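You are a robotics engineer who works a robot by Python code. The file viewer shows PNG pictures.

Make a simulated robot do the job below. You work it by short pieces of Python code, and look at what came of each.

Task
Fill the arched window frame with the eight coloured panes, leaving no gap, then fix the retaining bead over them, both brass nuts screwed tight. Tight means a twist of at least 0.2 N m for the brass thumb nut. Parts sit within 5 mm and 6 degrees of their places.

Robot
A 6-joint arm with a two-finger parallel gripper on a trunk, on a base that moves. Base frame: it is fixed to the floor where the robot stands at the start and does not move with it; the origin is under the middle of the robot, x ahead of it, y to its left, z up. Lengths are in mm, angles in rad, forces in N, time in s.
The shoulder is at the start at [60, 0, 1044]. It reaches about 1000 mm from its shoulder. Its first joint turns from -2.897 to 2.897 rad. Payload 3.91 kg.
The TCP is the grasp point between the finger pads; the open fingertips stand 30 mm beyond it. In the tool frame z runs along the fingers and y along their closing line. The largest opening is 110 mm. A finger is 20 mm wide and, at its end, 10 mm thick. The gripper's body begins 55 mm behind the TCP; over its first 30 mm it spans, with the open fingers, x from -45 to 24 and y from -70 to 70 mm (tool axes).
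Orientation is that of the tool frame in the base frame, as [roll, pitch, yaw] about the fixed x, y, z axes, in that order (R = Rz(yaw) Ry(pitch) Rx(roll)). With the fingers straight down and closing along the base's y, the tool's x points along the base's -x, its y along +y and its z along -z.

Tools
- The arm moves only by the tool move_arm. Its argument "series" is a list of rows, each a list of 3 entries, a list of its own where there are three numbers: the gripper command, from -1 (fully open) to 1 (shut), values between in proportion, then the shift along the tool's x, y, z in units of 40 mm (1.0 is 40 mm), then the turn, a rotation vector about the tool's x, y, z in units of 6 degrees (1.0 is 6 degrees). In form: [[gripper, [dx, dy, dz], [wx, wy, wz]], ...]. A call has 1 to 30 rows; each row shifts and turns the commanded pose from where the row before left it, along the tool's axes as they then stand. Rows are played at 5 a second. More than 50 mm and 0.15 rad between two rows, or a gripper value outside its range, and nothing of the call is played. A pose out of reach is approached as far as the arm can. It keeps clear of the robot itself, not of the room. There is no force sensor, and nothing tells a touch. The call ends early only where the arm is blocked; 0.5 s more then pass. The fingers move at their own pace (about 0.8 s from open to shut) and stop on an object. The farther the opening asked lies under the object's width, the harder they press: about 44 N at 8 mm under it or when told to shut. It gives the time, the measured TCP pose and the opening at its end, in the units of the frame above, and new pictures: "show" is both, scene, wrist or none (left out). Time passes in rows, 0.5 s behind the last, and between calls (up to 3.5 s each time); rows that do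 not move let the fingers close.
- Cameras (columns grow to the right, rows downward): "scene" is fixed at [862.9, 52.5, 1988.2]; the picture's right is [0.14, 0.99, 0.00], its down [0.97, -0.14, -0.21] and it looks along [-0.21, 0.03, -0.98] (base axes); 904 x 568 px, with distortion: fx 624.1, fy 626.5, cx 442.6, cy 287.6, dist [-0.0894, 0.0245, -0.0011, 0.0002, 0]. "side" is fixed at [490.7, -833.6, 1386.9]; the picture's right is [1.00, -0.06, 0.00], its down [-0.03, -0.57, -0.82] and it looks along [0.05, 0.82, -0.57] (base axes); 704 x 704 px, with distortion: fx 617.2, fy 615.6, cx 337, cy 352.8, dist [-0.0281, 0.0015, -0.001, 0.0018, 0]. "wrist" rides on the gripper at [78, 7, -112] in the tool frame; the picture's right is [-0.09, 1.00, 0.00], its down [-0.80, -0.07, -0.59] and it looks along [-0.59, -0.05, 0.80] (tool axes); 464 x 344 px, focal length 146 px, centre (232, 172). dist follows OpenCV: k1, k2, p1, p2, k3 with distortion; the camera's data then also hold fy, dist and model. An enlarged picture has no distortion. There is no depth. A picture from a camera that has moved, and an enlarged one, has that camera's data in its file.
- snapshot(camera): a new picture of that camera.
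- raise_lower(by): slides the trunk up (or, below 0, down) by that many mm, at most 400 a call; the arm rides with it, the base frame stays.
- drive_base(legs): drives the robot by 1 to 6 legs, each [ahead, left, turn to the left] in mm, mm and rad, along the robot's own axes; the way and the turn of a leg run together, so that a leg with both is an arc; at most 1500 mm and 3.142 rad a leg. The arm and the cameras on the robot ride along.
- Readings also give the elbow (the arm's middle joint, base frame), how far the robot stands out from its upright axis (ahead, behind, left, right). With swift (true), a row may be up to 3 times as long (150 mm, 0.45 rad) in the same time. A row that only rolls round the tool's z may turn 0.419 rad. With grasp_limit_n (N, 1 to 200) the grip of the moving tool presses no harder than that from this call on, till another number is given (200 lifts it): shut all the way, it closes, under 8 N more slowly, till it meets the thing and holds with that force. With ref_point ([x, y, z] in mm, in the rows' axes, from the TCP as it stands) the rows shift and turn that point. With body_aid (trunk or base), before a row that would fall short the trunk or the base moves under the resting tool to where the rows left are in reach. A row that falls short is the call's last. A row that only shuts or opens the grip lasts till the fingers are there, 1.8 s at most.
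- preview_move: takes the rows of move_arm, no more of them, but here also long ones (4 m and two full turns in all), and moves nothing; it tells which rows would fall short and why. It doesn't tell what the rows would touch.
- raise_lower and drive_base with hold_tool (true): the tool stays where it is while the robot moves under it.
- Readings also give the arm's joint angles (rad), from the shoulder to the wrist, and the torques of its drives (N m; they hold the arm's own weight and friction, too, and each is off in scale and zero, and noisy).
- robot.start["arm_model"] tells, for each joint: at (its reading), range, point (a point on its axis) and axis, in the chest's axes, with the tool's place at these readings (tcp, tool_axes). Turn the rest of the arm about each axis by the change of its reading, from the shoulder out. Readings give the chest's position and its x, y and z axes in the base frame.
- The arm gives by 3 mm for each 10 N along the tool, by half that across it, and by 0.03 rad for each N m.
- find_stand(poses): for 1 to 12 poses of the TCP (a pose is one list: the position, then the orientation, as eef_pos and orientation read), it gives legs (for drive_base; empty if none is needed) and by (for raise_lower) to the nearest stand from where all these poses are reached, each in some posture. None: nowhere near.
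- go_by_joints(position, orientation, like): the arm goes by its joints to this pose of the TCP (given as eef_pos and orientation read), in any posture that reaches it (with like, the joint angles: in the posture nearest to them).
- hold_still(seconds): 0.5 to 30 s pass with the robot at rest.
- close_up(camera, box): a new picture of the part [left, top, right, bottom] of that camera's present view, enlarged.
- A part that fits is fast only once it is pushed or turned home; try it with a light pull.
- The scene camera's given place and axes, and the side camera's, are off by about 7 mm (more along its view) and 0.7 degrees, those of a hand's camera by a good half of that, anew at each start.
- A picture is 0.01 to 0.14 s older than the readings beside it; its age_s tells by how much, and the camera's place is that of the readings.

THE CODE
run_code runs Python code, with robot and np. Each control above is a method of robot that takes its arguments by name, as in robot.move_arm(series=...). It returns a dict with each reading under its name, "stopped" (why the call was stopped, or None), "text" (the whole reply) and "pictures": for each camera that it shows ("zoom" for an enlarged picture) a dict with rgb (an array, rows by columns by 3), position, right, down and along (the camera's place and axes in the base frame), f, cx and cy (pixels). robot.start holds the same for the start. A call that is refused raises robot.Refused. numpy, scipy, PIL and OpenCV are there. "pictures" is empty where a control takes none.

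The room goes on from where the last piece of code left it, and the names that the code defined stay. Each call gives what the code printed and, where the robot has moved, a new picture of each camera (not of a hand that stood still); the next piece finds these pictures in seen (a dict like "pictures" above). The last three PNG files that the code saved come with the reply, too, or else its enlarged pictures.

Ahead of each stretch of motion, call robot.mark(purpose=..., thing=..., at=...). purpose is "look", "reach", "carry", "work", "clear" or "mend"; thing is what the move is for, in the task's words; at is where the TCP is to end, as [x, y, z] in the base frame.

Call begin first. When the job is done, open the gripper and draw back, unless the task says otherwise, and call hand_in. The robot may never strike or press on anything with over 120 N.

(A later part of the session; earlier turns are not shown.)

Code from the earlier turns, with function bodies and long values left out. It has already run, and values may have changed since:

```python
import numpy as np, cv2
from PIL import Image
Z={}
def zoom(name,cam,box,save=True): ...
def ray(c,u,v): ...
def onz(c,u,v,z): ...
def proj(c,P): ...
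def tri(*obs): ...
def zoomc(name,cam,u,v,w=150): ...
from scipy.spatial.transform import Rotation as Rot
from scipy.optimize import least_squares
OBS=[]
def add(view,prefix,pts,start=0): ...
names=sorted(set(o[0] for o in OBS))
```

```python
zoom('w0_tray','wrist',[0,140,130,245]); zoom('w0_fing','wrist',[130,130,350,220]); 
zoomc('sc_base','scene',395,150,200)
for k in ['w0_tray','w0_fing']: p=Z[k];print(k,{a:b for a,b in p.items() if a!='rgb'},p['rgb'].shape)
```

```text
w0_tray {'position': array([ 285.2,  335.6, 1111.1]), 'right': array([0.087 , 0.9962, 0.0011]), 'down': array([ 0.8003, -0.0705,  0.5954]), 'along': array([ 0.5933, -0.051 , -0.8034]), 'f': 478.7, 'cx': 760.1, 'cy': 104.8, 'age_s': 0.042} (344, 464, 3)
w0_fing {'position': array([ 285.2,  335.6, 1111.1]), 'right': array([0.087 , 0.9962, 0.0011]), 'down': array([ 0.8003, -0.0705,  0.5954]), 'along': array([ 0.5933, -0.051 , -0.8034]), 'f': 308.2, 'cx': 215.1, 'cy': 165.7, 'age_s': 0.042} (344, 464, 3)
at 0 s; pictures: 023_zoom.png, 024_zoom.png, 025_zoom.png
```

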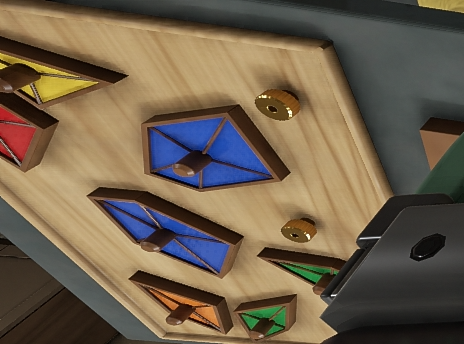

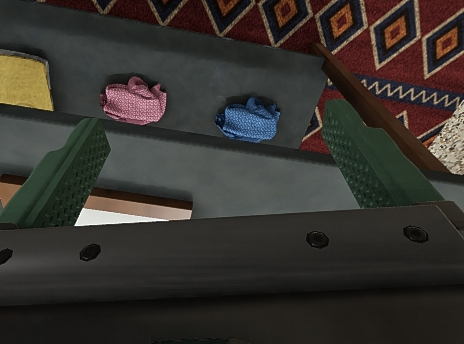

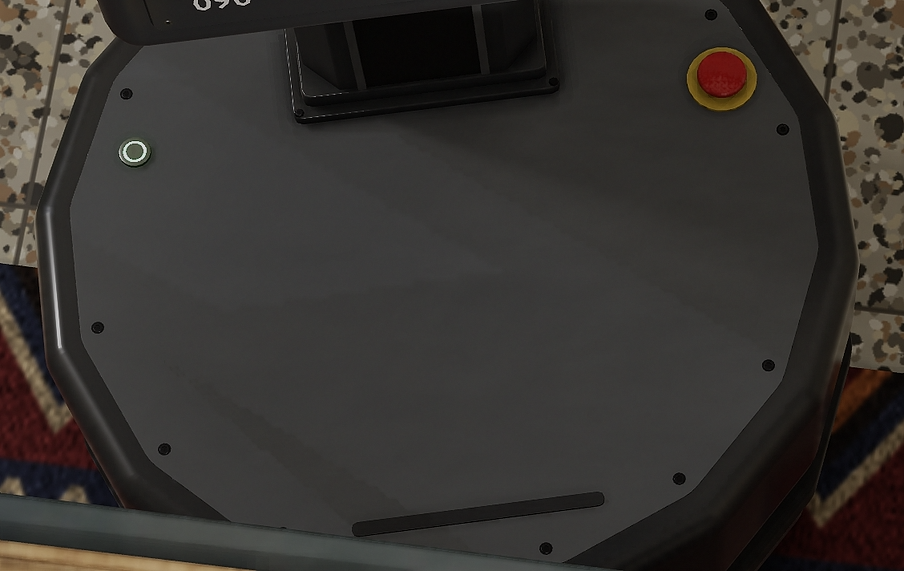

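```python
def Rof(o): return Rot.from_euler('xyz',o).as_matrix()
POSE={}  # view -> (tcp, R) for wrist views
p0=np.array(robot.start['eef_pos']);R0=Rof(robot.start['orientation'])
for k in ['w0_tray','w0_fing']: POSE[k]=(p0,R0)
def camid(v): return 'scene' if v.startswith('sc') else 'side' if v.startswith('sd') else 'wrist'
CORR={'scene':np.zeros(6),'side':np.zeros(6),'wrist':np.zeros(6)}
def corr(c,cid,C=None):
    x=(C or CORR)[cid]
    A=np.array([c['right'],c['down'],c['along']],float).T
    U,_,Vt=np.linalg.svd(A);A=U@Vt
    d=dict(c); d['position']=np.array(c['position'])+A@x[:3]
    B=A@Rot.from_rotvec(x[3:]).as_matrix()
    d['right'],d['down'],d['along']=B.T
    return d
def V(v,C=None): return corr(Z[v],camid(v),C)
KNOWN=[] # (view, P, u, v, sigma px)
KNOWN+= [('sd_grip',p0+R0@[0,-65,30],364.5,588,3),('sd_grip',p0+R0@[-10,55,30],426,459,3),
         ('sc_grip',p0+R0@[-10,-60,30],212,460,3),('sc_grip',p0+R0@[-10,60,30],605,411,3)]
add('w0_tray','B',[(237,104),(290,172),(200,188),(146,173),(141,122)][:0])
add('w0_tray','N',[(272.5,107.5),(296,234)])
add('w0_tray','Y',[None,(124,78)])
def plane(n):
    if n[0] in 'YRBCGOHP' and n[1].isdigit(): return 0
    if n[0] in 'FI' and n[1].isdigit(): return 1
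    if n[0] in 'DEL' and n[1].isdigit(): return 2
    if n[0]=='S' and n[1].isdigit(): return 3
    if n[0]=='N' and n[1].isdigit(): return 4
    if n[0]=='K': return 5
    return None
def BA(verbose=True):
    global PTS,ZP
    names=sorted(set(o[0] for o in OBS))
    P0=np.array([tri(*[(V(v),a,b) for m,v,a,b in OBS if m==n])[0] if sum(o[0]==n for o in OBS)>1 else onz(V([o for o in OBS if o[0]==n][0][1]),*[o for o in OBS if o[0]==n][0][2:],790) for n in names])
    idx={n:i for i,n in enumerate(names)}
    views=sorted(set(o[1] for o in OBS))
    byv={v:([idx[o[0]] for o in OBS if o[1]==v],np.array([o[2:] for o in OBS if o[1]==v],float)) for v in views}
    pl=[plane(n) for n in names]
    def unpack(x):
        C={'scene':x[0:6]*[1,1,1,1e-3,1e-3,1e-3],'side':x[6:12]*[1,1,1,1e-3,1e-3,1e-3],'wrist':x[12:18]*[1,1,1,1e-3,1e-3,1e-3]}
        zp=x[18:24]; P=P0.copy(); P[:,:]=x[24:].reshape(-1,3)
        return C,zp,P
    def res(x):
        C,zp,P=unpack(x); r=[]
        for v,(ii,uv) in byv.items():
            r.append(((proj(V(v,C),P[ii])-uv)/(1.0 if camid(v)!='wrist' else 1.5)).ravel())
        for v,Q,a,b,s in KNOWN: r.append((proj(V(v,C),Q)[0]-[a,b])/s)
        r.append(np.array([(P[i,2]-zp[k])/0.1 for i,k in enumerate(pl) if k is not None]))
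        r.append(x[:18]/np.array([5,5,8,8,8,8]*2+[3,3,4,5,5,5])); r.append((zp-790)/1000)
        return np.concatenate(r)
    x0=np.r_[np.concatenate([CORR[k]*[1,1,1,1e3,1e3,1e3] for k in ['scene','side','wrist']]),[788,787,775,810,794,800],P0.ravel()]
    s=least_squares(res,x0,loss='soft_l1',f_scale=1.5)
    C,ZP,P=unpack(s.x); CORR.update(C); PTS={n:P[i] for n,i in idx.items()}
    cov=np.linalg.inv(s.jac.T@s.jac); sd=np.sqrt(np.diag(cov))
    if verbose:
        print('corr',s.x[:18].reshape(3,6).round(1)); print('planes',ZP.round(1),sd[18:24].round(1))
        for n in ['I0','B0','L0']: print(n,PTS[n].round(1),sd[24+3*idx[n]:27+3*idx[n]].round(1))
        for m,v,a,b in OBS:
            e=proj(V(v),PTS[m])[0]-[a,b]
            if np.hypot(*e)>2: print('  out',m,v,e.round(1))
        for v,Q,a,b,s_ in KNOWN: print('  known',v,(proj(V(v),Q)[0]-[a,b]).round(1))
BA()
for n in names: print(n,PTS[n].round(1),end='; ')
```

```text
corr [[-2.1 -3.4 11.8  3.3 -8.6 -2.8]
 [ 1.6  4.5 -3.3  4.   3.5  0.7]
 [ 2.1  0.7  0.5  1.9 -0.2 -4.5]]
planes [796.6 797.1 788.3 819.8 802.8 790. ] [   1.3    1.3    1.4    1.2    1.3 1000. ]
I0 [551.4  48.  797.1] [1.3 1.6 1.3]
B0 [ 486.6 -116.7  796.6] [1.5 2.3 1.3]
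L0 [802.  398.  788.3] [2.2 1.7 1.4]
  out B3 sc_b [2.8 1.1]
  out O1 sd_tray2 [-1.8 -1.1]
  out D3 sc_bead [0.1 2.5]
  out D1 sd_bead [-0.3 -3.9]
  out D3 sd_bead [-2.3  0.7]
  out N0 w0_tray [ 3.2 -0.9]
  out Y1 w0_tray [-2.9  2.4]
  known sd_grip [0.9 0.4]
  known sd_grip [-2.1 -0.4]
  known sc_grip [1.2 1.1]
  known sc_grip [-1.  -0.2]
B0 [ 486.6 -116.7  796.6]; B1 [ 566.  -127.2  796.6]; B2 [ 572.4 -210.9  796.6]; B3 [ 545.9 -242.   796.7]; B4 [ 491.5 -196.4  796.6]; C0 [ 567.7 -321.7  796.6]; C1 [ 577.3 -282.4  796.6]; C2 [ 649.6 -238.   796.6]; C3 [ 704.3 -295.8  796.6]; C4 [ 636.2 -339.1  796.6]; D0 [774.2 259.5 788.3]; D1 [793.8 439.4 788.3]; D2 [847.5 509.8 788.3]; D3 [937.8 549.7 788.3]; D4 [1014.4  492.1  788.3]; D5 [1052.5  411.5  788.3]; D6 [1032.4  232.1  788.3]; E0 [810.4 288.6 788.3]; E1 [825.1 426.5 788.3]; E2 [867.5 483.3 788.3]; E3 [931.8 512.  788.3]; E4 [988.5 470.3 788.3]; E5 [1018.6  405.9  788.3]; E6 [1003.9  267.9  788.3]; F0 [517.9  29.6 797.1]; F1 [592.6 277.8 797.1]; F2 [765.4 226.5 797.1]; F3 [824.5 160.9 797.1]; F4 [847.6  65.9 797.1]; F5 [ 7.761e+02 -2.000e-01  7.971e+02]; F6 [690.5 -21.9 797.1]; G0 [ 668.8 -229.8  796.6]; G1 [ 695.  -163.1  796.6]; G2 [ 752.4 -119.   796.6]; G3 [ 741.9 -198.7  796.6]; H0 [ 756.  -254.1  796.6]; H1 [ 814.3 -296.3  796.6]; H2 [ 842.4 -363.   796.6]; H3 [ 768.3 -334.9  796.6]; I0 [551.4  48.  797.1]; I1 [610.2 244.8 797.1]; I2 [750.7 202.5 797.1]; I3 [799.5 148.7 797.1]; I4 [818.1  75.7 797.1]; I5 [762.5  23.5 797.1]; I6 [692.1   6.1 797.1]; L0 [802.  398.  788.3]; L1 [1035.1  373.3  788.3]; N0 [482.7 -70.6 802.8]; N1 [ 633.9 -157.8  802.8]; O0 [ 694.9 -399.1  796.6]; O1 [ 755.1 -344.3  796.6]; O2 [ 817.6 -382.9  796.6]; O3 [ 762.6 -411.8  796.6]; P0 [ 776.6 -170.6  796.6]; P1 [ 849.  -168.6  796.6]; P2 [ 875.1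 -245.5  796.6]; P3 [ 809.6 -223.4  796.6]; R0 [ 423.1 -301.4  796.6]; R1 [ 489.7 -282.2  796.6]; R2 [ 534.9 -348.1  796.6]; R3 [ 456.4 -362.4  796.6]; S0 [656.1   1.6 819.8]; S1 [723.3 225.6 819.8]; Y0 [ 389.3 -282.5  796.6]; Y1 [ 452.2 -183.1  796.6]; Y2 [ 470.1 -263.2  796.6];
at 0 s; pictures: none, as the robot has not moved
```

```python
np.set_printoptions(suppress=True,precision=2,linewidth=160)
def poly(p): return np.array([PTS[n][:2] for n in sorted(PTS) if n[0]==p and n[1:].isdigit()])
def area(Q): return 0.5*np.sum(Q[:,0]*np.roll(Q[:,1],-1)-Q[:,1]*np.roll(Q[:,0],-1))
def desc(Q):
    e=np.roll(Q,-1,0)-Q; L=np.linalg.norm(e,axis=1); a=np.degrees(np.arctan2(e[:,1],e[:,0]))
    t=(a-np.roll(a,1)+180)%360-180
    return L.round(1),(180-abs(t)).round(1),round(area(Q))
tot=0
for p in 'YRBCGHOPIFDE':
    print(p,*desc(poly(p)))
    if p in 'YRBCGHOP': tot+=abs(area(poly(p)))
print(tot)
def zat(v,xy,u,vv):
    o,d=ray(V(v),u,vv); t=((np.array(xy[:2])-o[:2])@d[:2])/(d[:2]@d[:2]); return (o+t*d)[2]
print('pane bottom',zat('sd_nut1',PTS['B3'],535,696),zat('sd_nut1',PTS['B4'],273,556),zat('sd_tray1',PTS['R3'],213,613),zat('sd_tray2',PTS['O3'],478,625),zat('sd_tray2',PTS['H2'],637,505))
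print('frame bottom',zat('sd_frame',PTS['F0'],34,530),zat('sd_frame',PTS['F6'],386,578),zat('sd_frame',PTS['F4'],648,470))
print('frame floor',zat('sd_frame',PTS['I1'],175,313),zat('sd_stud',PTS['I1'],56,195),zat('sd_stud',PTS['I2'],490,243),zat('sd_stud',PTS['I2'],491,212),zat('sd_stud',PTS['I1'],55,164))
print('bead bottom',zat('sd_bead',PTS['D0'],75,489),zat('sd_bead',PTS['D6'],655,502))
print('stud',zat('sd_stud',PTS['S0'],301,571),zat('sd_stud',PTS['S1'],400,180), np.linalg.norm(PTS['S0']-PTS['S1']),np.linalg.norm(PTS['L0']-PTS['L1']))
KN={'Y':(('sc_a',509,175),('sd_tray1',167,335)),'R':(('sc_a',273,318),('sd_tray1',264,479)),'B':(('sc_b',405,293),('sd_nut1',454,399)),
'C':(('sc_c',282,238),('sd_tray2',52,349)),'G':(('sc_d',422,374),('sd_tray2',200,148)),'O':(('sc_e',305,250),('sd_tray2',451,513)),'H':(('sc_e',540,338),('sd_tray2',482,361)),'P':(('sc_f',479,299),('sd_tray2',466,175))}
for k,o in KN.items():
    P,r=tri(*[(V(v),a,b) for v,a,b in o]); Q=poly(k)
    cr=Q[:,0]*np.roll(Q[:,1],-1)-Q[:,1]*np.roll(Q[:,0],-1); cen=((Q+np.roll(Q,-1,0))*cr[:,None]).sum(0)/(3*cr.sum())
    print(k,P,np.round(r,2),cen)
    for v,a,b in o: OBS.append(('K'+k,v,a,b))
for v,n,w in [('sd_nut','N1',116),('sd_nut1','B0',70),('sd_stud','S0',22)]:
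    c=V(v); print(v,w*((PTS[n]-c['position'])@c['along'])/c['f'])
```

```text
Y [117.6  82.1  83.1] [44.2 45.  90.8] -3411
R [69.4 79.9 79.7 69.5] [ 77.4 108.3  65.9 108.4] -5259
B [80.1 83.9 40.8 71.  79.8] [ 78.9 101.9 135.3  90.4 133.5] -7926
C [40.5 84.8 79.6 80.7 70.7] [ 90.5 135.3 101.8  79.1 133.3] -7939
G [71.6 72.4 80.4 79.5] [ 45.5 149.   45.  120.5] -4089
H [72.  72.4 79.3 81.7] [ 45.5 148.7  46.4 119.5] -4175
O [81.4 73.4 62.2 68.9] [ 52.9 106.1  59.4 141.5] -4203
P [72.5 81.2 69.1 62.3] [ 59.5 107.2  52.6 140.6] -4178
I [205.3 146.7  72.6  75.4  76.2  72.5 146.9] [ 89.9  89.9 149.  152.  118.9 150.7 149.5] -43081
F [259.3 180.2  88.3  97.7  97.4  88.3 180.1] [ 89.8  90.2 148.6 151.6 119.2 151.4 149.2] -67051
D [180.9  88.6  98.7  95.8  89.2 180.5 259.6] [ 89.9 148.9 151.2 119.3 152.2 148.3  90.3] -67349
E [138.6  70.9  70.4  70.3  71.1 138.8 194.6] [ 90.  149.3 150.8 119.7 151.4 148.8  90. ] -38787
41179.354120054944
pane bottom 784.9071619411751 785.5952585165653 785.7685847251047 786.3412985619776 786.4029818131455
frame bottom 780.5132873177589 780.017359933984 780.6587783000884
frame floor 785.5160169963227 784.8498713826648 785.492061828774 797.0689145365238 796.6519181392313
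bead bottom 779.8979569251413 779.8655535611821
stud 796.8641820106511 797.3750583538612 233.82868785310137 234.38366801772614
Y [ 437.17 -243.12  813.2 ] [0.06 0.06] [ 437.22 -242.93]
R [ 476.32 -323.96  814.05] [0.19 0.19] [ 477.01 -323.95]
B [ 532.39 -179.35  814.29] [0.01 0.01] [ 530.74 -172.72]
C [ 626.89 -295.43  813.77] [0.01 0.01] [ 632.93 -293.3 ]
G [ 714.46 -177.16  813.17] [0.32 0.32] [ 715.91 -178.61]
O [ 757.91 -384.62  813.82] [0.03 0.03] [ 756.64 -382.55]
H [ 795.31 -312.12  813.72] [0.02 0.02] [ 793.87 -313.17]
P [ 827.43 -202.44  813.27] [0.16 0.16] [ 829.25 -200.88]
sd_nut 26.46256221766217
sd_nut1 16.5102231304865
sd_stud 6.114908056841763
at 0 s; pictures: none, as the robot has not moved
```

```python
from scipy.ndimage import map_coordinates, gaussian_filter
BA(False)
def colness(img,p):
    f=img.astype(float);R,G,B=f[...,0],f[...,1],f[...,2]
    return {'R':R-1.5*G,'G':G-0.7*R,'H':G-0.7*R,'B':B-0.45*R,'C':B-0.45*R,'Y':G-1.5*B,'O':R-2.2*B,'P':R-2.2*B}[p]
def inset(Q,d):
    s=np.sign(area(Q)); e=np.roll(Q,-1,0)-Q; e=e/np.linalg.norm(e,axis=1)[:,None]; n=s*np.c_[-e[:,1],e[:,0]]
    d=np.broadcast_to(d,len(Q)); out=[]
    for i in range(len(Q)):
        out.append(Q[i]+np.linalg.solve(np.array([n[i-1],n[i]]),[d[i-1],d[i]]))
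    return np.array(out)
def edge_pts(c,S,A,B,nin,search,n=24,t0=0.18,t1=0.82,minc=35):
    # A,B 3D ends, nin inward 3D normal; returns image points where S rises inward
    out=[];H,W=S.shape
    for t in np.linspace(t0,t1,n):
        P=A+(B-A)*t
        if (P-c['position'])@c['along']<20: continue
        p,pa,pn=proj(c,[P,P+(B-A)*0.01,P+nin])
        d=pa-p;d/=np.linalg.norm(d);m=np.array([-d[1],d[0]])
        sc=(pn-p)@m
        if sc<0:m=-m;sc=-sc
        L=max(search*sc,2.5)+3
        s=np.arange(-L,L+.01,0.25);q=p+s[:,None]*m
        if q.min()<1 or q[:,0].max()>W-2 or q[:,1].max()>H-2: continue
        pr=np.mean([map_coordinates(S,[q[:,1]+k*d[1]-.5,q[:,0]+k*d[0]-.5],order=1) for k in(-1,0,1)],0)
        g=pr[16:]-pr[:-16]; gs=s[8:-8]
        i=np.argmax(g)
        if g[i]<minc or i==0 or i==len(g)-1: continue
        lo,hi=pr[i],pr[i+16]
        if lo>0.55*hi: continue
        seg=pr[i:i+17]; x=s[i]+0.25*(np.sum((hi-seg)/(hi-lo))-0.5)
        out.append(p+x*m)
    return np.array(out)
ZT=ZP[0]
PV={'Y':['sc_a','sd_tray1','sc_tray1'],'R':['sc_a','sd_tray1','sc_tray1'],'B':['sc_b','sd_nut1','sd_tray1','sc_tray1'],'C':['sc_c','sd_tray1','sd_tray2'],'G':['sc_d','sc_c','sd_tray2','sc_tray2'],'H':['sc_e','sc_f','sd_tray2','sc_tray2'],'O':['sc_e','sd_tray2','sc_tray2'],'P':['sc_f','sd_tray2','sc_tray2']}
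def backz(c,pts,z): return np.array([onz(c,u,v,z)[:2] for u,v in pts])
DG=2.5
for p in 'YRBCGHOP':
    Q=poly(p); I=inset(Q,4.0); s=np.sign(area(Q)); line=p+' '
    for v in PV[p][:3]:
        c=V(v);S=colness(Z[v]['rgb'],p);line+=' | '+v
        for i in range(len(Q)):
            a,b=I[i],I[(i+1)%len(Q)];e=(b-a)/np.linalg.norm(b-a);n=s*np.array([-e[1],e[0]])
            vis=(c['position'][:2]-a)@n>0; z=ZT-DG*vis
            pts=edge_pts(c,S,np.r_[a,z],np.r_[b,z],np.r_[n,0],2.0)
            if len(pts)>5:
                d=(backz(c,pts,z)-a)@n; line+=f" {'w' if vis else 't'}{4+np.median(d):.2f}({d.std():.2f})"
    print(line)
```

```text
Y  | sc_a w3.81(0.06) t3.91(0.04) w3.04(0.19) | sd_tray1 w3.86(0.28) w3.86(0.07) t3.56(0.21) | sc_tray1 w3.90(0.08) t3.90(0.04) w3.11(0.20)
R  | sc_a t4.14(0.06) t4.05(0.04) w3.32(0.08) w3.42(0.21) | sd_tray1 w3.84(0.06) w3.87(0.32) t3.91(0.07) t3.89(0.04) | sc_tray1 t4.19(0.06) t4.07(0.05) w3.34(0.08) w3.40(0.07)
B  | sc_b t4.30(0.05) t4.07(0.03) t3.55(0.03) w3.25(0.14) w3.88(0.03) | sd_nut1 w3.79(0.06) w3.84(0.05) t3.71(0.03) t3.66(0.13) t3.85(0.03) | sd_tray1 w3.61(0.14) w4.03(0.07) t3.71(0.03) t3.70(0.13) t3.88(0.06)
C  | sc_c w3.96(0.05) t3.87(0.12) t4.28(0.04) w3.53(0.09) w3.84(0.08) | sd_tray1 w3.97(0.05) w3.47(0.11) t4.28(0.09) | sd_tray2 w3.59(0.06) w3.72(0.06) t3.55(0.07) t4.33(0.04)
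G  | sc_d w4.00(0.02) t3.88(0.03) t3.87(0.02) w3.71(0.11) | sc_c w4.04(0.03) t3.85(0.02) t3.73(0.04) w3.74(0.11) | sd_tray2 w4.06(0.05) w3.49(0.09) w3.65(0.08) t4.06(0.09)
H  | sc_e t4.30(0.05) t3.96(0.03) w4.17(0.09) w4.11(0.06) | sc_f t4.39(0.05) t4.04(0.04) w4.10(0.08) w4.07(0.06) | sd_tray2 w3.76(0.15) w3.31(0.09) t4.84(0.10) t4.64(0.09)
O  | sc_e t4.27(0.05) t4.01(0.11) w3.12(0.21) w3.01(0.35) | sd_tray2 w3.57(0.05) w3.76(0.13) t3.43(0.07) t4.15(0.06) | sc_tray2 t4.36(0.05) t3.99(0.11) w3.24(0.08) w3.34(0.19)
P  | sc_f t4.15(0.08) t3.56(0.07) w3.57(0.08) w3.48(0.09) | sd_tray2 w4.13(0.75) w3.45(0.07) t4.66(0.13) t4.55(0.15) | sc_tray2 t4.08(0.07) t3.37(0.07) w3.73(0.06) w3.76(0.10)
at 0 s; pictures: none, as the robot has not moved
```

```python
def colness(img,p):
    f=img.astype(float);R,G,B=f[...,0],f[...,1],f[...,2]
    if p=='I': return B-0.43*R
    if p=='wood': return 2*(R-G)
    return {'R':R-1.5*G,'G':G-0.7*R,'H':G-0.7*R,'B':B-0.45*R,'C':B-0.45*R,'Y':G-1.5*B,'O':R-2.2*B,'P':R-2.2*B}[p]
PV['I']=['sc_g','sc_h','sd_frame','sd_stud']
INN={p:inset(poly(p),4.0) for p in 'YRBCGHOP'}; INN['I']=poly('I')
EP=[]
for p in 'YRBCGHOPI':
    I=INN[p]; s=np.sign(area(I))
    for v in PV[p]:
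        c=V(v);S=colness(Z[v]['rgb'],p)
        for i in range(len(I)):
            a,b=I[i],I[(i+1)%len(I)];e=(b-a)/np.linalg.norm(b-a);n=s*np.array([-e[1],e[0]])
            vis=(c['position'][:2]-a)@n>0; z=(ZT-DG*vis) if p!='I' else (ZP[1]-11.8*vis)
            pts=edge_pts(c,S,np.r_[a,z],np.r_[b,z],np.r_[n,0],2.0,n=12,minc=30)
            if len(pts)>4: EP.append((p,v,i,vis,pts))
def line_res(c,A,B,nin,pts):
    pa,pb,pn=proj(c,[A,B,A+nin]); d=(pb-pa)/np.linalg.norm(pb-pa); m=np.array([-d[1],d[0]])
    if (pn-pa)@m<0:m=-m
    return (pts-pa)@m
keys=list('YRBCGHOPI'); off=np.cumsum([0]+[INN[k].size for k in keys])
sc3=np.array([1,1,1,1e-3,1e-3,1e-3])
def unp(x):
    C={'scene':x[0:6]*sc3,'side':x[6:12]*sc3,'wrist':CORR['wrist']}
    return C,x[12:18],{k:x[18+off[i]:18+off[i+1]].reshape(-1,2) for i,k in enumerate(keys)}
x0=np.r_[CORR['scene']/sc3,CORR['side']/sc3,ZT,2.5,ZP[1],11.8,0,0,np.concatenate([INN[k].ravel() for k in keys])]
def res(x):
    C,(zt,dg,zf,df,b1,b2),Q=unp(x);r=[];cs={}
    for p,v,i,vis,pts in EP:
        if v not in cs: cs[v]=V(v,C)
        I=Q[p];a,b=I[i],I[(i+1)%len(I)];e=b-a;n=-np.array([-e[1],e[0]])/np.linalg.norm(e)
        z=zt-dg*vis if p!='I' else zf-df*vis
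        r.append((line_res(cs[v],np.r_[a,z],np.r_[b,z],np.r_[n,0],pts)-(b1 if vis else b2))/0.7)
    for v,P,a,b,s in KNOWN: r.append((proj(V(v,C),P)[0]-[a,b])/s)
    for n in PTS:
        if n[0] in 'DEL':
            oo=[(V(v,C),a,b) for m,v,a,b in OBS if m==n];P,e=tri(*oo);r.append([e[0]/0.4,(P[2]-(zf-8.8))/0.8])
    r.append((x[:12]-x0[:12])/np.array([2,2,2,2,2,2]*2)); r.append([b1/.3,b2/.3])
    return np.concatenate(r)
s=least_squares(res,x0,loss='soft_l1',max_nfev=25)
C,par,Q=unp(s.x);print(s.x[:12]-x0[:12],par,np.std(s.fun),len(s.fun))
for k in keys: print(k,*desc(inset(Q[k],-4.0 if k!='I' else 0)))
```

```text
[-2.28  1.5   0.02  1.32  2.16 -0.31  0.41  0.45  1.04  0.46 -0.47  0.18] [796.73   2.55 796.71  12.1    0.26   0.23] 0.48835337812128005 1563
Y [118.7  84.   84.1] [45.1 45.1 89.8] -3533
R [70.1 80.5 80.6 69.9] [ 77.5 108.3  65.9 108.3] -5351
B [80.3 84.3 41.6 71.5 80.1] [ 78.8 102.2 135.   89.9 134.1] -8011
C [41.6 84.3 80.3 80.2 71.3] [ 90.1 135.  102.1  78.9 133.9] -8014
G [72.  72.5 81.3 79.7] [ 46.  148.9  45.2 119.9] -4152
H [72.7 72.  79.7 81.4] [ 45.  149.   45.9 120. ] -4156
O [82.1 74.5 63.2 69.9] [ 52.8 106.7  59.  141.5] -4307
P [74.  81.9 69.8 62.9] [ 59.2 106.7  52.7 141.3] -4274
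I [206.6 144.9  75.3  75.4  75.2  74.6 145.3] [ 90.1  90.1 148.6 152.  118.6 151.7 148.9] -43299
at 0 s; pictures: none, as the robot has not moved
```

```python
CORR.update(C); INN=Q; ZT=par[0]; DG=par[1]; ZF=par[2]
def R2(a): return np.array([[np.cos(a),-np.sin(a)],[np.sin(a),np.cos(a)]])
def rigid(A,B):
    ca,cb=A.mean(0),B.mean(0);H=(A-ca).T@(B-cb);a=np.arctan2(H[0,1]-H[1,0],H[0,0]+H[1,1]);return a,cb-R2(a)@ca
# window coords: x towards the apex, y to the left
def tiling(x):
    w,b,t,mx,my,s_,h1,cx,cy,ha,q=x[:11]
    def pts(sg): return dict(A=(0,sg*w),Bp=(0,sg*b),T=(t,0),M=(mx,sg*my),S=(s_,sg*w),C1=(h1,sg*w),C2=(cx,sg*cy),Ap=(ha,0),Q=(q,0))
    L,Rr=pts(1),pts(-1); T={}
    T['I']=[Rr['A'],L['A'],L['C1'],L['C2'],L['Ap'],Rr['C2'],Rr['C1']]
    T['Y']=[Rr['Bp'],L['Bp'],L['T']]
    T['R']=[L['Q'],Rr['M'],L['T'],L['M']]
    T['B']=[L['M'],L['T'],L['Bp'],L['A'],L['S']]
    T['C']=[Rr['A'],Rr['Bp'],Rr['T'],Rr['M'],Rr['S']]
    T['G']=[L['S'],L['C1'],L['C2'],L['M']]
    T['H']=[Rr['C2'],Rr['C1'],Rr['S'],Rr['M']]
    T['O']=[L['M'],L['C2'],L['Ap'],L['Q']]
    T['P']=[Rr['Ap'],Rr['C2'],Rr['M'],Rr['Q']]
    return {k:np.array(v,float) for k,v in T.items()}
x0=np.array([102,60,60,128,44,73,145,209,64,247,183,0.5,1.0])
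print({k:round(area(v)) for k,v in tiling(x0).items()})
def res(x):
    T=tiling(x);r=[]
    for k in T:
        M=inset(T[k],x[11]+4 if k!='I' else -x[12]); a,t=rigid(M,INN[k]); r.append((M@R2(a).T+t-INN[k]).ravel()*(0.3 if k=='I' else 1))
    return np.concatenate(r)
s=least_squares(res,x0);print(s.x,np.std(s.fun),abs(s.fun).max())
TX=s.x;TIL=tiling(TX)
for k in TIL:
    M=inset(TIL[k],TX[11]+4 if k!='I' else -TX[12]); a,t=rigid(M,INN[k])
    kn=R2(a)@TIL[k].mean(0)+t
    print(k,np.degrees(a).round(2),t,'mean',TIL[k].mean(0),kn,(tri(*[(V(v),u,w) for v,u,w in KN[k]])[0] if k in KN else ''),np.abs(M@R2(a).T+t-INN[k]).max().round(2))
```

```text
{'I': -42636, 'Y': -3600, 'R': -5412, 'B': -8165, 'C': -8165, 'G': -4267, 'H': -4267, 'O': -4380, 'P': -4380}
[101.88  59.95  59.89 127.71  44.07  71.79 144.44 207.56  64.21 246.13 182.6    0.24   1.12] 0.09106530015610785 0.26741496808181464
I -16.74 [581.59 146.69] mean [135.73   0.  ] [711.58 107.6 ]  0.89
Y -32.28 [ 420.5  -232.18] mean [19.96  0.  ] [ 437.37 -242.84] [ 437.29 -242.67  812.91] 0.12
R 157.05 [ 590.85 -371.83] mean [124.48   0.  ] [ 476.23 -323.29] [ 476.46 -323.45  813.69] 0.16
B 139.44 [ 611.91 -165.62] mean [51.88 61.56] [ 532.47 -178.65] [ 532.45 -178.95  814.03] 0.09
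C -13.83 [ 591.62 -222.76] mean [ 51.88 -61.56] [ 627.28 -294.93] [ 626.96 -294.92  813.42] 0.12
G 68.52 [ 736.74 -333.94] mean [137.88  78.01] [ 714.64 -177.07] [ 714.45 -176.74  812.89] 0.23
H 113.02 [ 777.6  -468.95] mean [137.88 -78.01] [ 795.48 -311.55] [ 795.29 -311.57  813.35] 0.13
O 27.91 [ 601.67 -497.6 ] mean [191.    27.07] [ 757.78 -384.27] [ 757.92 -383.99  813.37] 0.2
P 122.57 [ 907.68 -377.37] mean [191.   -27.07] [ 827.66 -201.84] [ 827.36 -201.99  812.96] 0.16
at 0 s; pictures: none, as the robot has not moved
```

```python
FRAME=rigid(inset(TIL['I'],-TX[12]),INN['I'])
MOD={k:inset(TIL[k],TX[11]+4)-TIL[k].mean(0) for k in 'YRBCGHOP'}   # inner (glass) outline about the knob
OUT={k:inset(TIL[k],TX[11])-TIL[k].mean(0) for k in 'YRBCGHOP'}
PANE={}
for k in MOD:
    a,t=rigid(MOD[k],INN[k]); PANE[k]=np.r_[t,a]
OFF={'B':(-1,1),'C':(-1,-1),'Y':(-1.05,0),'G':(.2,1),'H':(.2,-1),'O':(1,.4),'P':(1,-.4),'R':(-.3,0)}
def target(k,extra=(0,0)):
    a,t=FRAME; return np.r_[R2(a)@(TIL[k].mean(0)+OFF[k]+np.array(extra))+t,a]
def Rd(dyaw): return Rof([np.pi,0,np.pi+np.radians(dyaw)])
def dyaw_of(R): return (np.degrees(np.arctan2(R[1,0],R[0,0]))%360)-180
def gcmd(gap): return float(np.clip(1-gap/55,-1,1))
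LAST=robot.start
def cur(): return np.array(LAST['eef_pos'],float),Rof(LAST['orientation'])
def torows(poses,grips,start=None):
    p,R=start or cur(); rows=[]
    for (q,Q),g in zip(poses,grips):
        rows.append([float(g),(R.T@(q-p)/40).tolist(),(Rot.from_matrix(R.T@Q).as_rotvec()/np.radians(6)).tolist()]); p,R=q,Q
    return rows
def smooth_path(W,rad=35):
    W=[np.array(w,float) for w in W];P=[W[0]]
    for i in range(1,len(W)-1):
        a,b,c=W[i-1],W[i],W[i+1]
        r=rad[i-1] if np.ndim(rad) else rad
        r1=min(r,np.linalg.norm(b-a)*(0.5 if i>1 else 1));r2=min(r*2,np.linalg.norm(c-b)*(0.5 if i<len(W)-2 else 1))
        if i==len(W)-2 and i>1: r1,r2=min(r*2,np.linalg.norm(b-a)*.5),min(r,np.linalg.norm(c-b))
        s=b+(a-b)/np.linalg.norm(a-b)*r1;e=b+(c-b)/np.linalg.norm(c-b)*r2
        for t in np.linspace(0,1,20): P.append((1-t)**2*s+2*t*(1-t)*b+t*t*e)
    P.append(W[-1]);P=np.array(P)
    s=np.r_[0,np.cumsum(np.linalg.norm(np.diff(P,axis=0),axis=1))]
    ss=np.linspace(0,s[-1],400)
    return np.array([np.interp(ss,s,P[:,j]) for j in range(3)]).T,ss
def plan(W,dyaw,g0,g1=None,rad=25,vmax=44,v0=9,v1=5,acc=11,turn=(20,20),wmax=0.145,Rend=None):
    # flowing path through W; the hand turns between turn[0] mm after the start and turn[1] mm before the end
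    p,R=cur();y0=dyaw_of(R);P,ss=smooth_path([p]+list(W),rad);L=ss[-1]
    u=np.clip((ss-turn[0])/max(L-turn[0]-turn[1],1e-6),0,1)
    yaw=y0+(dyaw-y0)*u;dy=np.abs(np.gradient(np.radians(yaw),ss))
    v=np.minimum(vmax,wmax/np.maximum(dy,1e-9));v[0]=min(v[0],v0);v[-1]=min(v[-1],v1);ds=ss[1]
    for i in range(1,400): v[i]=min(v[i],np.sqrt(v[i-1]**2+2*acc*ds))
    for i in range(398,-1,-1): v[i]=min(v[i],np.sqrt(v[i+1]**2+2*acc*ds))
    T=np.r_[0,np.cumsum(ds/(0.5*(v[1:]+v[:-1])))];n=int(np.ceil(T[-1]))
    tt=np.linspace(0,T[-1],n+1)[1:];tilt=Rot.from_matrix(R@Rd(y0).T).as_rotvec()
    tend=np.zeros(3) if Rend is None else np.array(Rend)
    poses=[];gr=[]
    for j,t in enumerate(tt):
        f=(j+1)/n
        poses.append((np.array([np.interp(t,T,P[:,k]) for k in range(3)]),Rot.from_rotvec(tilt*(1-f)+tend*f).as_matrix()@Rd(np.interp(t,T,yaw))))
        gr.append(g0 if g1 is None else g0+(g1-g0)*np.clip((f-0.15)/0.5,0,1))
    return torows(poses,gr)
def run(rows,**kw):
    global LAST
    for i in range(0,len(rows),30):
        LAST=robot.move_arm(series=rows[i:i+30],**kw)
        if LAST['stopped']: print('STOPPED',LAST['stopped']);break
    print('t',LAST['t'],'tcp',LAST['eef_pos'],LAST['orientation'],'dyaw %.2f'%dyaw_of(cur()[1]),'gap',LAST['finger_gap'],'rows',len(rows));return LAST
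YAW={'B':80,'Y':-45,'C':0,'G':40,'H':60,'O':0,'P':60,'R':-90}
def rot_needed(k):
    r=(np.degrees(FRAME[0]-PANE[k][2])+180)%360-180
    return r+360 if k=='R' else r
poses=[]
for k in 'BYCGHOPR':
    print(k,PANE[k][:2],target(k)[:2],YAW[k],round(YAW[k]+rot_needed(k),1))
    poses+= [[*PANE[k][:2],830,np.pi,0,np.pi+np.radians(YAW[k])],[*target(k)[:2],830,np.pi,0,np.pi+np.radians(YAW[k]+rot_needed(k))]]
poses=[[float(x) for x in p] for p in poses]
print(robot.find_stand(poses=poses[:8])['text']);print(robot.find_stand(poses=poses[8:])['text'])
rows=plan([[*PANE['B'][:2],905],[*PANE['B'][:2],858]],YAW['B'],-1,gcmd(38))
print(len(rows));print(robot.preview_move(series=rows)['text'])
```

```text
B [ 532.47 -178.65] [648.33 191.95] 80 -76.2
Y [ 437.37 -242.84] [599.71 141.25] -45 -29.5
C [ 627.28 -294.93] [612.3   72.13] 0 -2.9
G [ 714.64 -177.07] [736.57 182.59] 40 -45.3
H [ 795.48 -311.55] [691.07  31.27] 60 -69.8
O [ 757.78 -384.27] [773.37 117.71] 0 -44.6
P [ 827.66 -201.84] [757.55  65.09] 60 -79.3
R [ 476.23 -323.29] [700.51 110.93] -90 96.2
legs: [[75.0, 0.0, 0.0]]
by: 0.0
legs: [[75.0, -75.0, 0.0]]
by: 0.0
17
every row is in reach
at 0 s; pictures: scene, wrist, side
```

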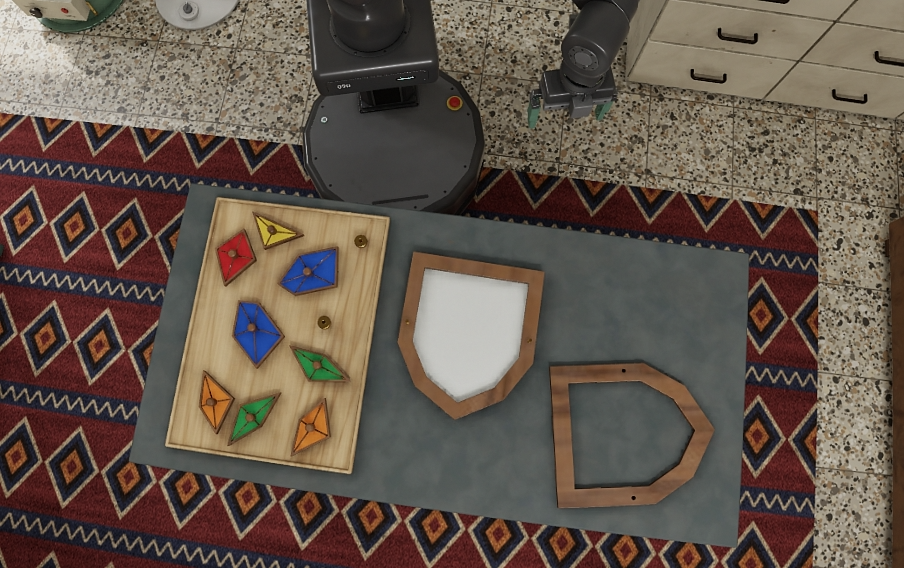

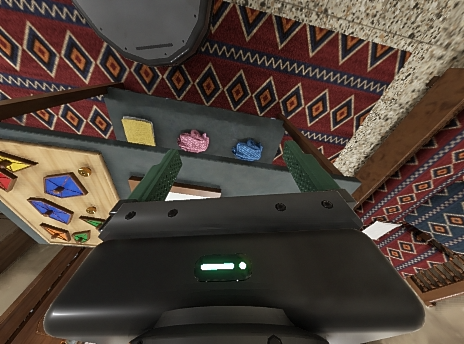

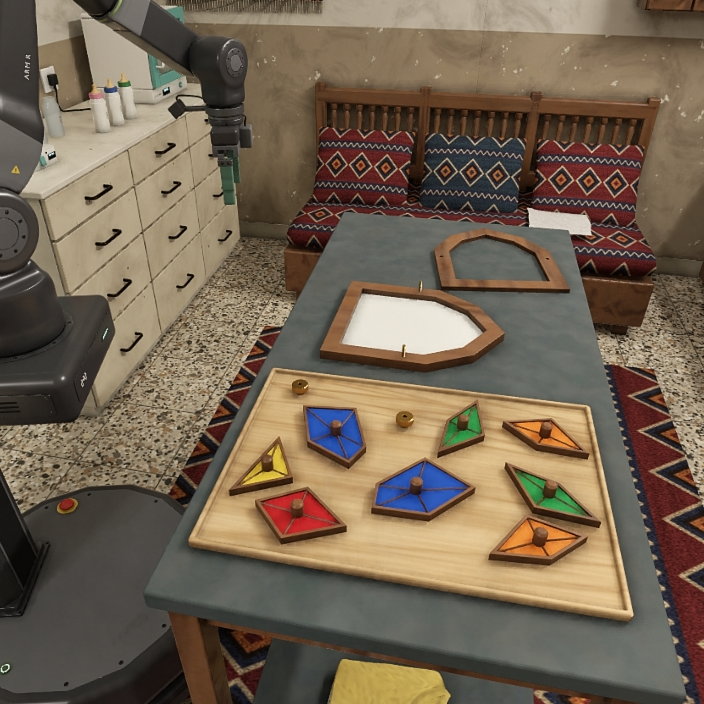

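```python
sc=corr(robot.start['pictures']['scene'],'scene');sd=corr(robot.start['pictures']['side'],'side');wr=corr(robot.start['pictures']['wrist'],'wrist')
TC=np.array([onz(sc,u,v,780)[:2] for u,v in [(190,183),(749,253),(738,545),(131,462)]]);print(TC)
e=(TC[1]-TC[0])/np.linalg.norm(TC[1]-TC[0]);n=np.array([e[1],-e[0]]);print('normal',n,'dist of edge from robot axis',TC[0]@n)
print('shelf',tri((sd,340,661),(wr,122,117)), 'button',tri((sc,455,102),(sd,68,505)))
print('chest corner',tri((sc,315,82),(sd,78,388)),tri((sc,437,68),(sd,108,297)))
print('shelf edge',[onz(wr,u,v,200) for u,v in [(107,88),(283,118)]],[onz(wr,u,v,250) for u,v in [(107,88),(283,118)]])
for d in [(75,0),(90,0),(100,0),(110,0)]:
    sh=np.array([60+d[0],d[1]])
    print(d,{k:round(np.linalg.norm(PANE[k][:2]-sh)) for k in PANE},'bead',round(np.linalg.norm(np.array([800,365])-sh)),'edge gap',round(TC[0]@n-np.array(d)@n-280))
zoom('tmp','side',[0,380,330,704])
```

```text
[[ 302.38 -413.57]
 [ 606.57  702.35]
 [1150.29  554.96]
 [ 849.83 -556.77]]
normal [ 0.96 -0.26] dist of edge from robot axis 400.50151343829003
shelf (array([ 498.47, -259.7 ,  318.84]), [np.float64(36.71750785258076), np.float64(36.71750785258083)]) button (array([-90.  , 205.26, 252.89]), [np.float64(0.6920435350485324), np.float64(0.6920435350485)])
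chest corner (array([ 161.35, -122.55,  851.7 ]), [np.float64(6.222520198226476), np.float64(6.222520198226459)]) (array([155.7 , 125.16, 857.03]), [np.float64(4.72205283813626), np.float64(4.722052838136262)])
shelf edge [array([ 333.44, -351.56,  200.  ]), array([574.79, 623.25, 200.  ])] [array([ 330.85, -313.74,  250.  ]), array([558.95, 607.58, 250.  ])]
(75, 0) {'Y': 388, 'R': 470, 'B': 436, 'C': 574, 'G': 606, 'H': 730, 'O': 732, 'P': 721} bead 759 edge gap 48
(90, 0) {'Y': 376, 'R': 459, 'B': 422, 'C': 561, 'G': 592, 'H': 717, 'O': 719, 'P': 707} bead 745 edge gap 34
(100, 0) {'Y': 369, 'R': 452, 'B': 413, 'C': 553, 'G': 582, 'H': 708, 'O': 711, 'P': 697} bead 737 edge gap 24
(110, 0) {'Y': 361, 'R': 445, 'B': 404, 'C': 544, 'G': 573, 'H': 699, 'O': 702, 'P': 688} bead 728 edge gap 14
at 0 s; pictures: 030_zoom.png
```

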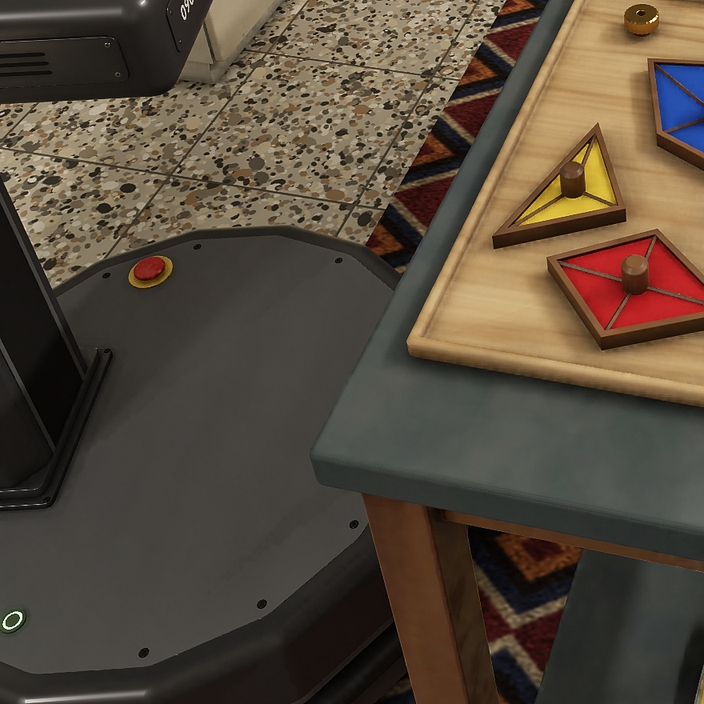

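```python
def pv(p,dy,shift=(0,0,0)):
    q=np.array(p,float)-shift; p1,R1=cur()
    mid=(np.array([500,0,950.]),Rd(dy/2))
    rows=torows([mid,(q,Rd(dy))],[0,0]); return robot.preview_move(series=rows)['text']
for sh in [(0,0,0),(80,0,0)]:
    for nm,p,dy in [('G',[714,-177,830],40),('H',[795,-312,830],60),('O',[758,-384,880],0),('bead',[802,370,811],80),('Y',[437,-243,830],-45),('R',[476,-323,830],-90)]:
        print(sh,nm,pv(p,dy,sh))
```

```text
(0, 0, 0) G every row is in reach
(0, 0, 0) H would fall short: row 2 (row 2: joint 3 at its end (1 is at the shoulder); short by 15.0 mm and 0.017 rad; no clear posture reaches the last pose from here; it does with the base 100.0 mm ahead and 0.0 to the left; it does with the tool turned by [-0.262, -0.454, 0.0] rad about the base axes; with body_aid the robot looks for a place from which the rows are in reach)
(0, 0, 0) O would fall short: row 2 (row 2: joint 3 at its end (1 is at the shoulder); short by 13.0 mm and 0.0 rad; no clear posture reaches the last pose from here; it does with the base 100.0 mm ahead and 0.0 to the left; it does with the tool turned by [0.0, -0.524, 0.0] rad about the base axes; with body_aid the robot looks for a place from which the rows are in reach)
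(0, 0, 0) bead would fall short: row 2 (row 2: joint 3 at its end (1 is at the shoulder); short by 48.0 mm and 0.07 rad; no clear posture reaches the last pose from here; it does with the base 200.0 mm ahead and 0.0 to the left; it does with the tool turned by [0.297, -0.436, 0.0] rad about the base axes; with body_aid the robot looks for a place from which the rows are in reach)
(0, 0, 0) Y every row is in reach
(0, 0, 0) R every row is in reach
(80, 0, 0) G every row is in reach
(80, 0, 0) H every row is in reach
(80, 0, 0) O every row is in reach
(80, 0, 0) bead every row is in reach
(80, 0, 0) Y every row is in reach
(80, 0, 0) R every row is in reach
at 0 s; pictures: scene, wrist, side
```

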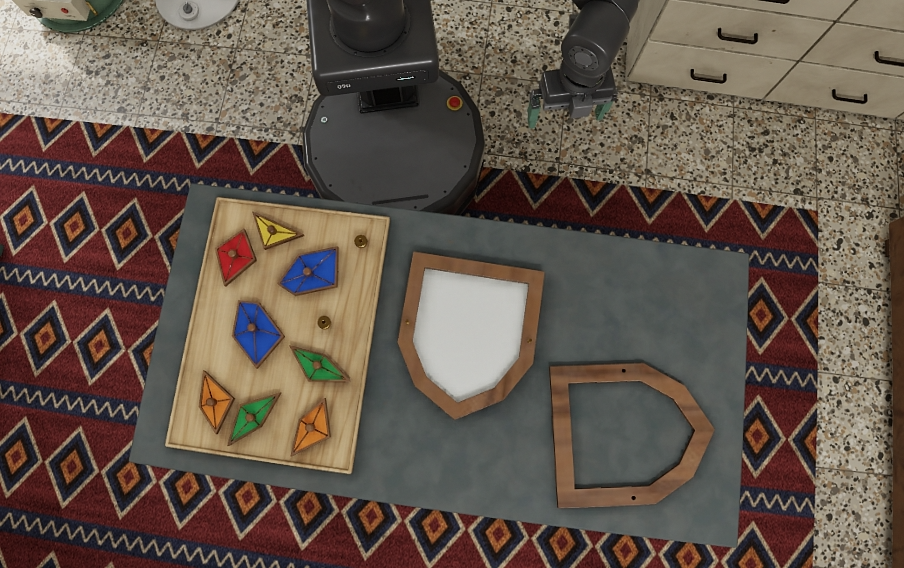

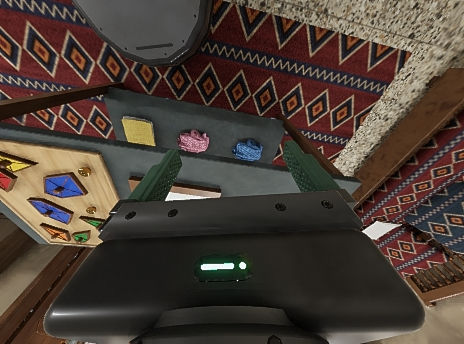

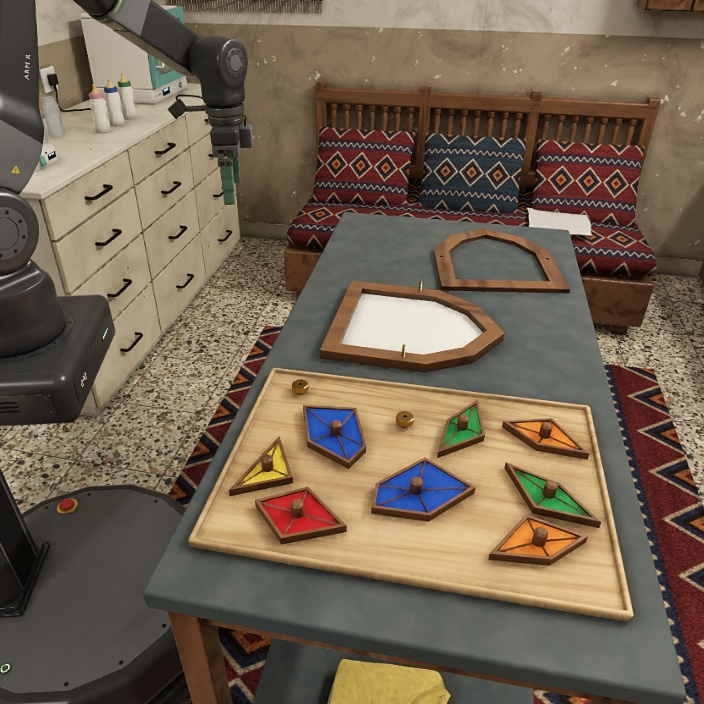

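```python
robot.mark(purpose='reach',thing='blue pane',at=[float(PANE['B'][0]),float(PANE['B'][1]),830.])
LAST=robot.drive_base(legs=[[92,25,0]]);print(LAST['text'])
if not LAST['stopped']:
    rows=plan([[*PANE['B'][:2],905],[*PANE['B'][:2],856]],YAW['B'],-1,gcmd(38))
    run(rows);print(LAST['text'])
```

```text
t: 1.5
eef_pos: [455.9, 352.5, 999.5]
orientation: [3.141, 0.001, 3.141]
finger_gap: 110.0
joint angles: [-0.932, 0.515, 0.0, 1.641, 0.014, 0.981, 0.925]
joint torques: [1.34, -18.17, -1.07, -7.87, -0.84, 0.1, -0.4]
elbow: [252.4, 157.4, 1445.5]
trunk travel left (down, up): [-459.0, 81.0]
robot x, y, heading: [88.1, 26.2, 0.002]
stands out: [414.0, 282.0, 425.0, 280.0]
chest position: [81.7, 36.2, 1048.0]
chest axes: [[1.0, 0.0002, 0.009], [-0.0001, 0.9999, -0.0109], [-0.009, 0.0109, 0.9999]]
t 5.9 tcp [533.3, -179.1, 855.6] [-3.141, 0.006, -1.744] dyaw 80.08 gap 38.5 rows 17
t: 5.9
eef_pos: [533.3, -179.1, 855.6]
orientation: [-3.141, 0.006, -1.744]
finger_gap: 38.5
joint angles: [0.354, 0.813, 0.0, 1.724, 0.017, 0.614, -1.766]
joint torques: [1.43, -22.29, -1.27, -5.61, -0.65, -0.01, -0.37]
elbow: [414.3, -68.6, 1375.7]
joints allow a turn about the tool's z of: [4.712, -1.222]
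trunk travel left (down, up): [-459.0, 81.0]
robot x, y, heading: [87.9, 26.4, 0.002]
stands out: [523.0, 282.0, 282.0, 306.0]
chest position: [82.4, 34.6, 1047.0]
chest axes: [[1.0, 0.0, 0.0083], [0.0001, 1.0, -0.0089], [-0.0083, 0.0089, 0.9999]]
at 6 s; pictures: scene, wrist, side
```

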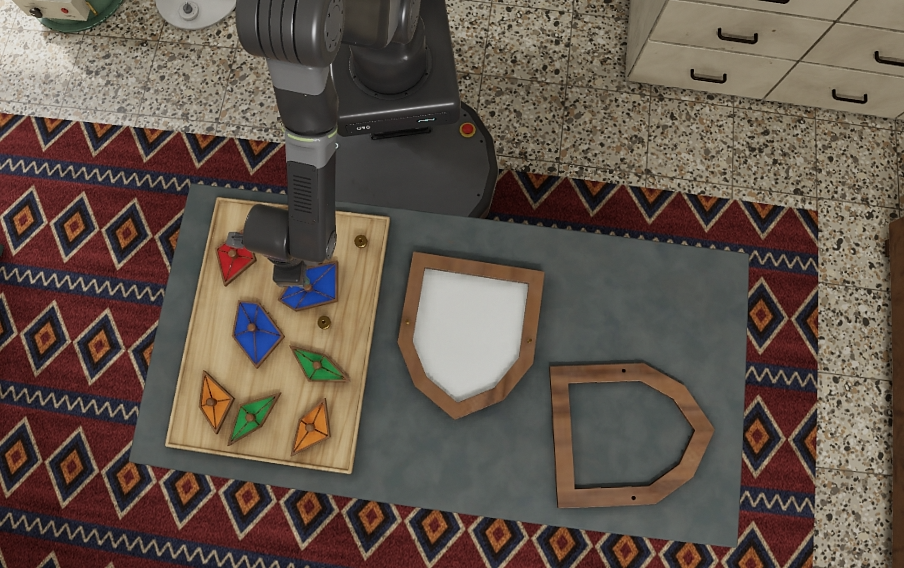

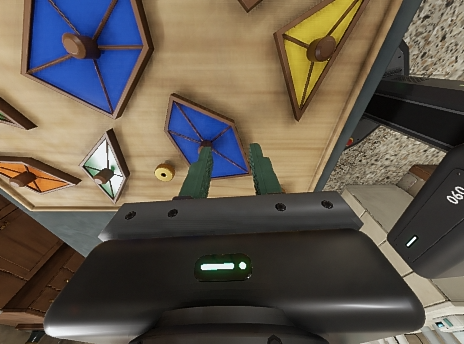

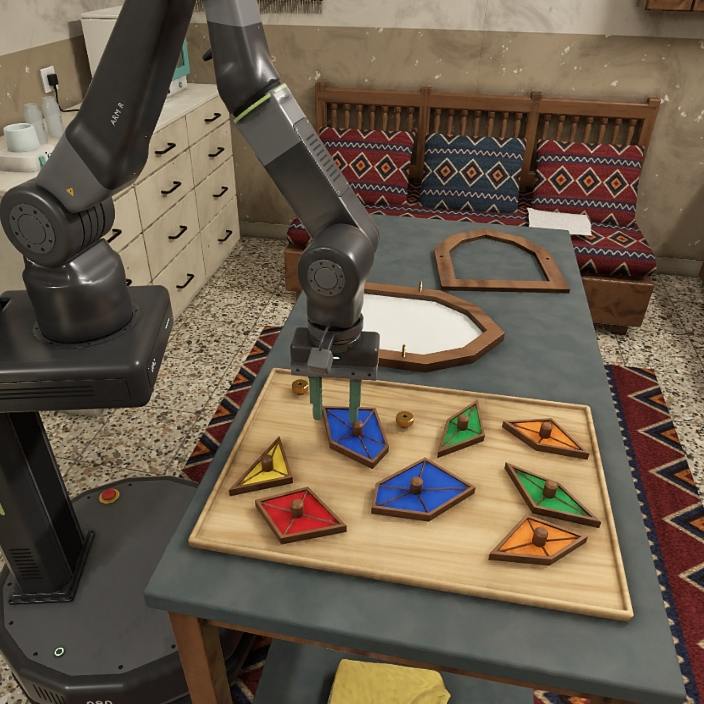

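```python
def big(name,cam,box,k):
    # mosaic of enlarged pictures as one pinhole view
    base=robot.start['pictures'][cam];H,W=base['rgb'].shape[:2];tw,th=W/k,H/k
    nx=max(1,int(np.ceil((box[2]-box[0]-6)/(tw-6))));ny=max(1,int(np.ceil((box[3]-box[1]-6)/(th-6))))
    xs=np.linspace(box[0],box[2]-tw,nx) if nx>1 else [min(max((box[0]+box[2]-tw)/2,0),W-tw)]
    ys=np.linspace(box[1],box[3]-th,ny) if ny>1 else [min(max((box[1]+box[3]-th)/2,0),H-th)]
    T=[robot.close_up(camera=cam,box=[int(round(x)),int(round(y)),int(round(x+tw)),int(round(y+th))])['pictures']['zoom'] for y in ys for x in xs]
    f=T[0]['f'];x0=min(-t['cx']/t['f'] for t in T);y0=min(-t['cy']/t['f'] for t in T)
    x1=max((t['rgb'].shape[1]-t['cx'])/t['f'] for t in T);y1=max((t['rgb'].shape[0]-t['cy'])/t['f'] for t in T)
    w,h=int((x1-x0)*f),int((y1-y0)*f);acc=np.zeros((h,w,3),np.float32);wt=np.zeros((h,w),np.float32)
    for t in T:
        s=f/t['f'];M=np.array([[s,0,(0.5-t['cx'])*s-x0*f-0.5],[0,s,(0.5-t['cy'])*s-y0*f-0.5]])
        hh,ww=t['rgb'].shape[:2];m=np.minimum.outer(np.minimum(np.arange(hh)+1,hh-np.arange(hh)),np.minimum(np.arange(ww)+1,ww-np.arange(ww))).astype(np.float32)
        m=cv2.warpAffine(m,M,(w,h));acc+=cv2.warpAffine(t['rgb'].astype(np.float32),M,(w,h),borderMode=cv2.BORDER_REPLICATE)*m[...,None];wt+=m
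    z={a:T[0][a] for a in('position','right','down','along')};z.update(f=f,cx=-x0*f,cy=-y0*f,rgb=(acc/np.maximum(wt,1e-6)[...,None]).clip(0,255).astype(np.uint8))
    Z[name]=z
    if cam=='wrist':POSE[name]=cur()
    return z
def save(img,fn,sc=1):
    if sc!=1: img=cv2.resize(img,None,fx=sc,fy=sc,interpolation=cv2.INTER_CUBIC if sc>1 else cv2.INTER_AREA)
    Image.fromarray(img).save(fn)
big('w1','wrist',[0,0,400,220],3);zoomc('sd_1','side',345,420,118);zoomc('sc_1','scene',305,280,150)
save(Z['w1']['rgb'],'a.png');save(Z['sd_1']['rgb'],'b.png');save(Z['sc_1']['rgb'],'c.png')
p,R=cur();print(proj(V('sd_1'),[p+R@[10,s*24.25,30] for s in(-1,1)]))
```

```text
[[401.49 363.82]
 [194.31 348.57]]
at 6 s; pictures: a.png, b.png, c.png
```

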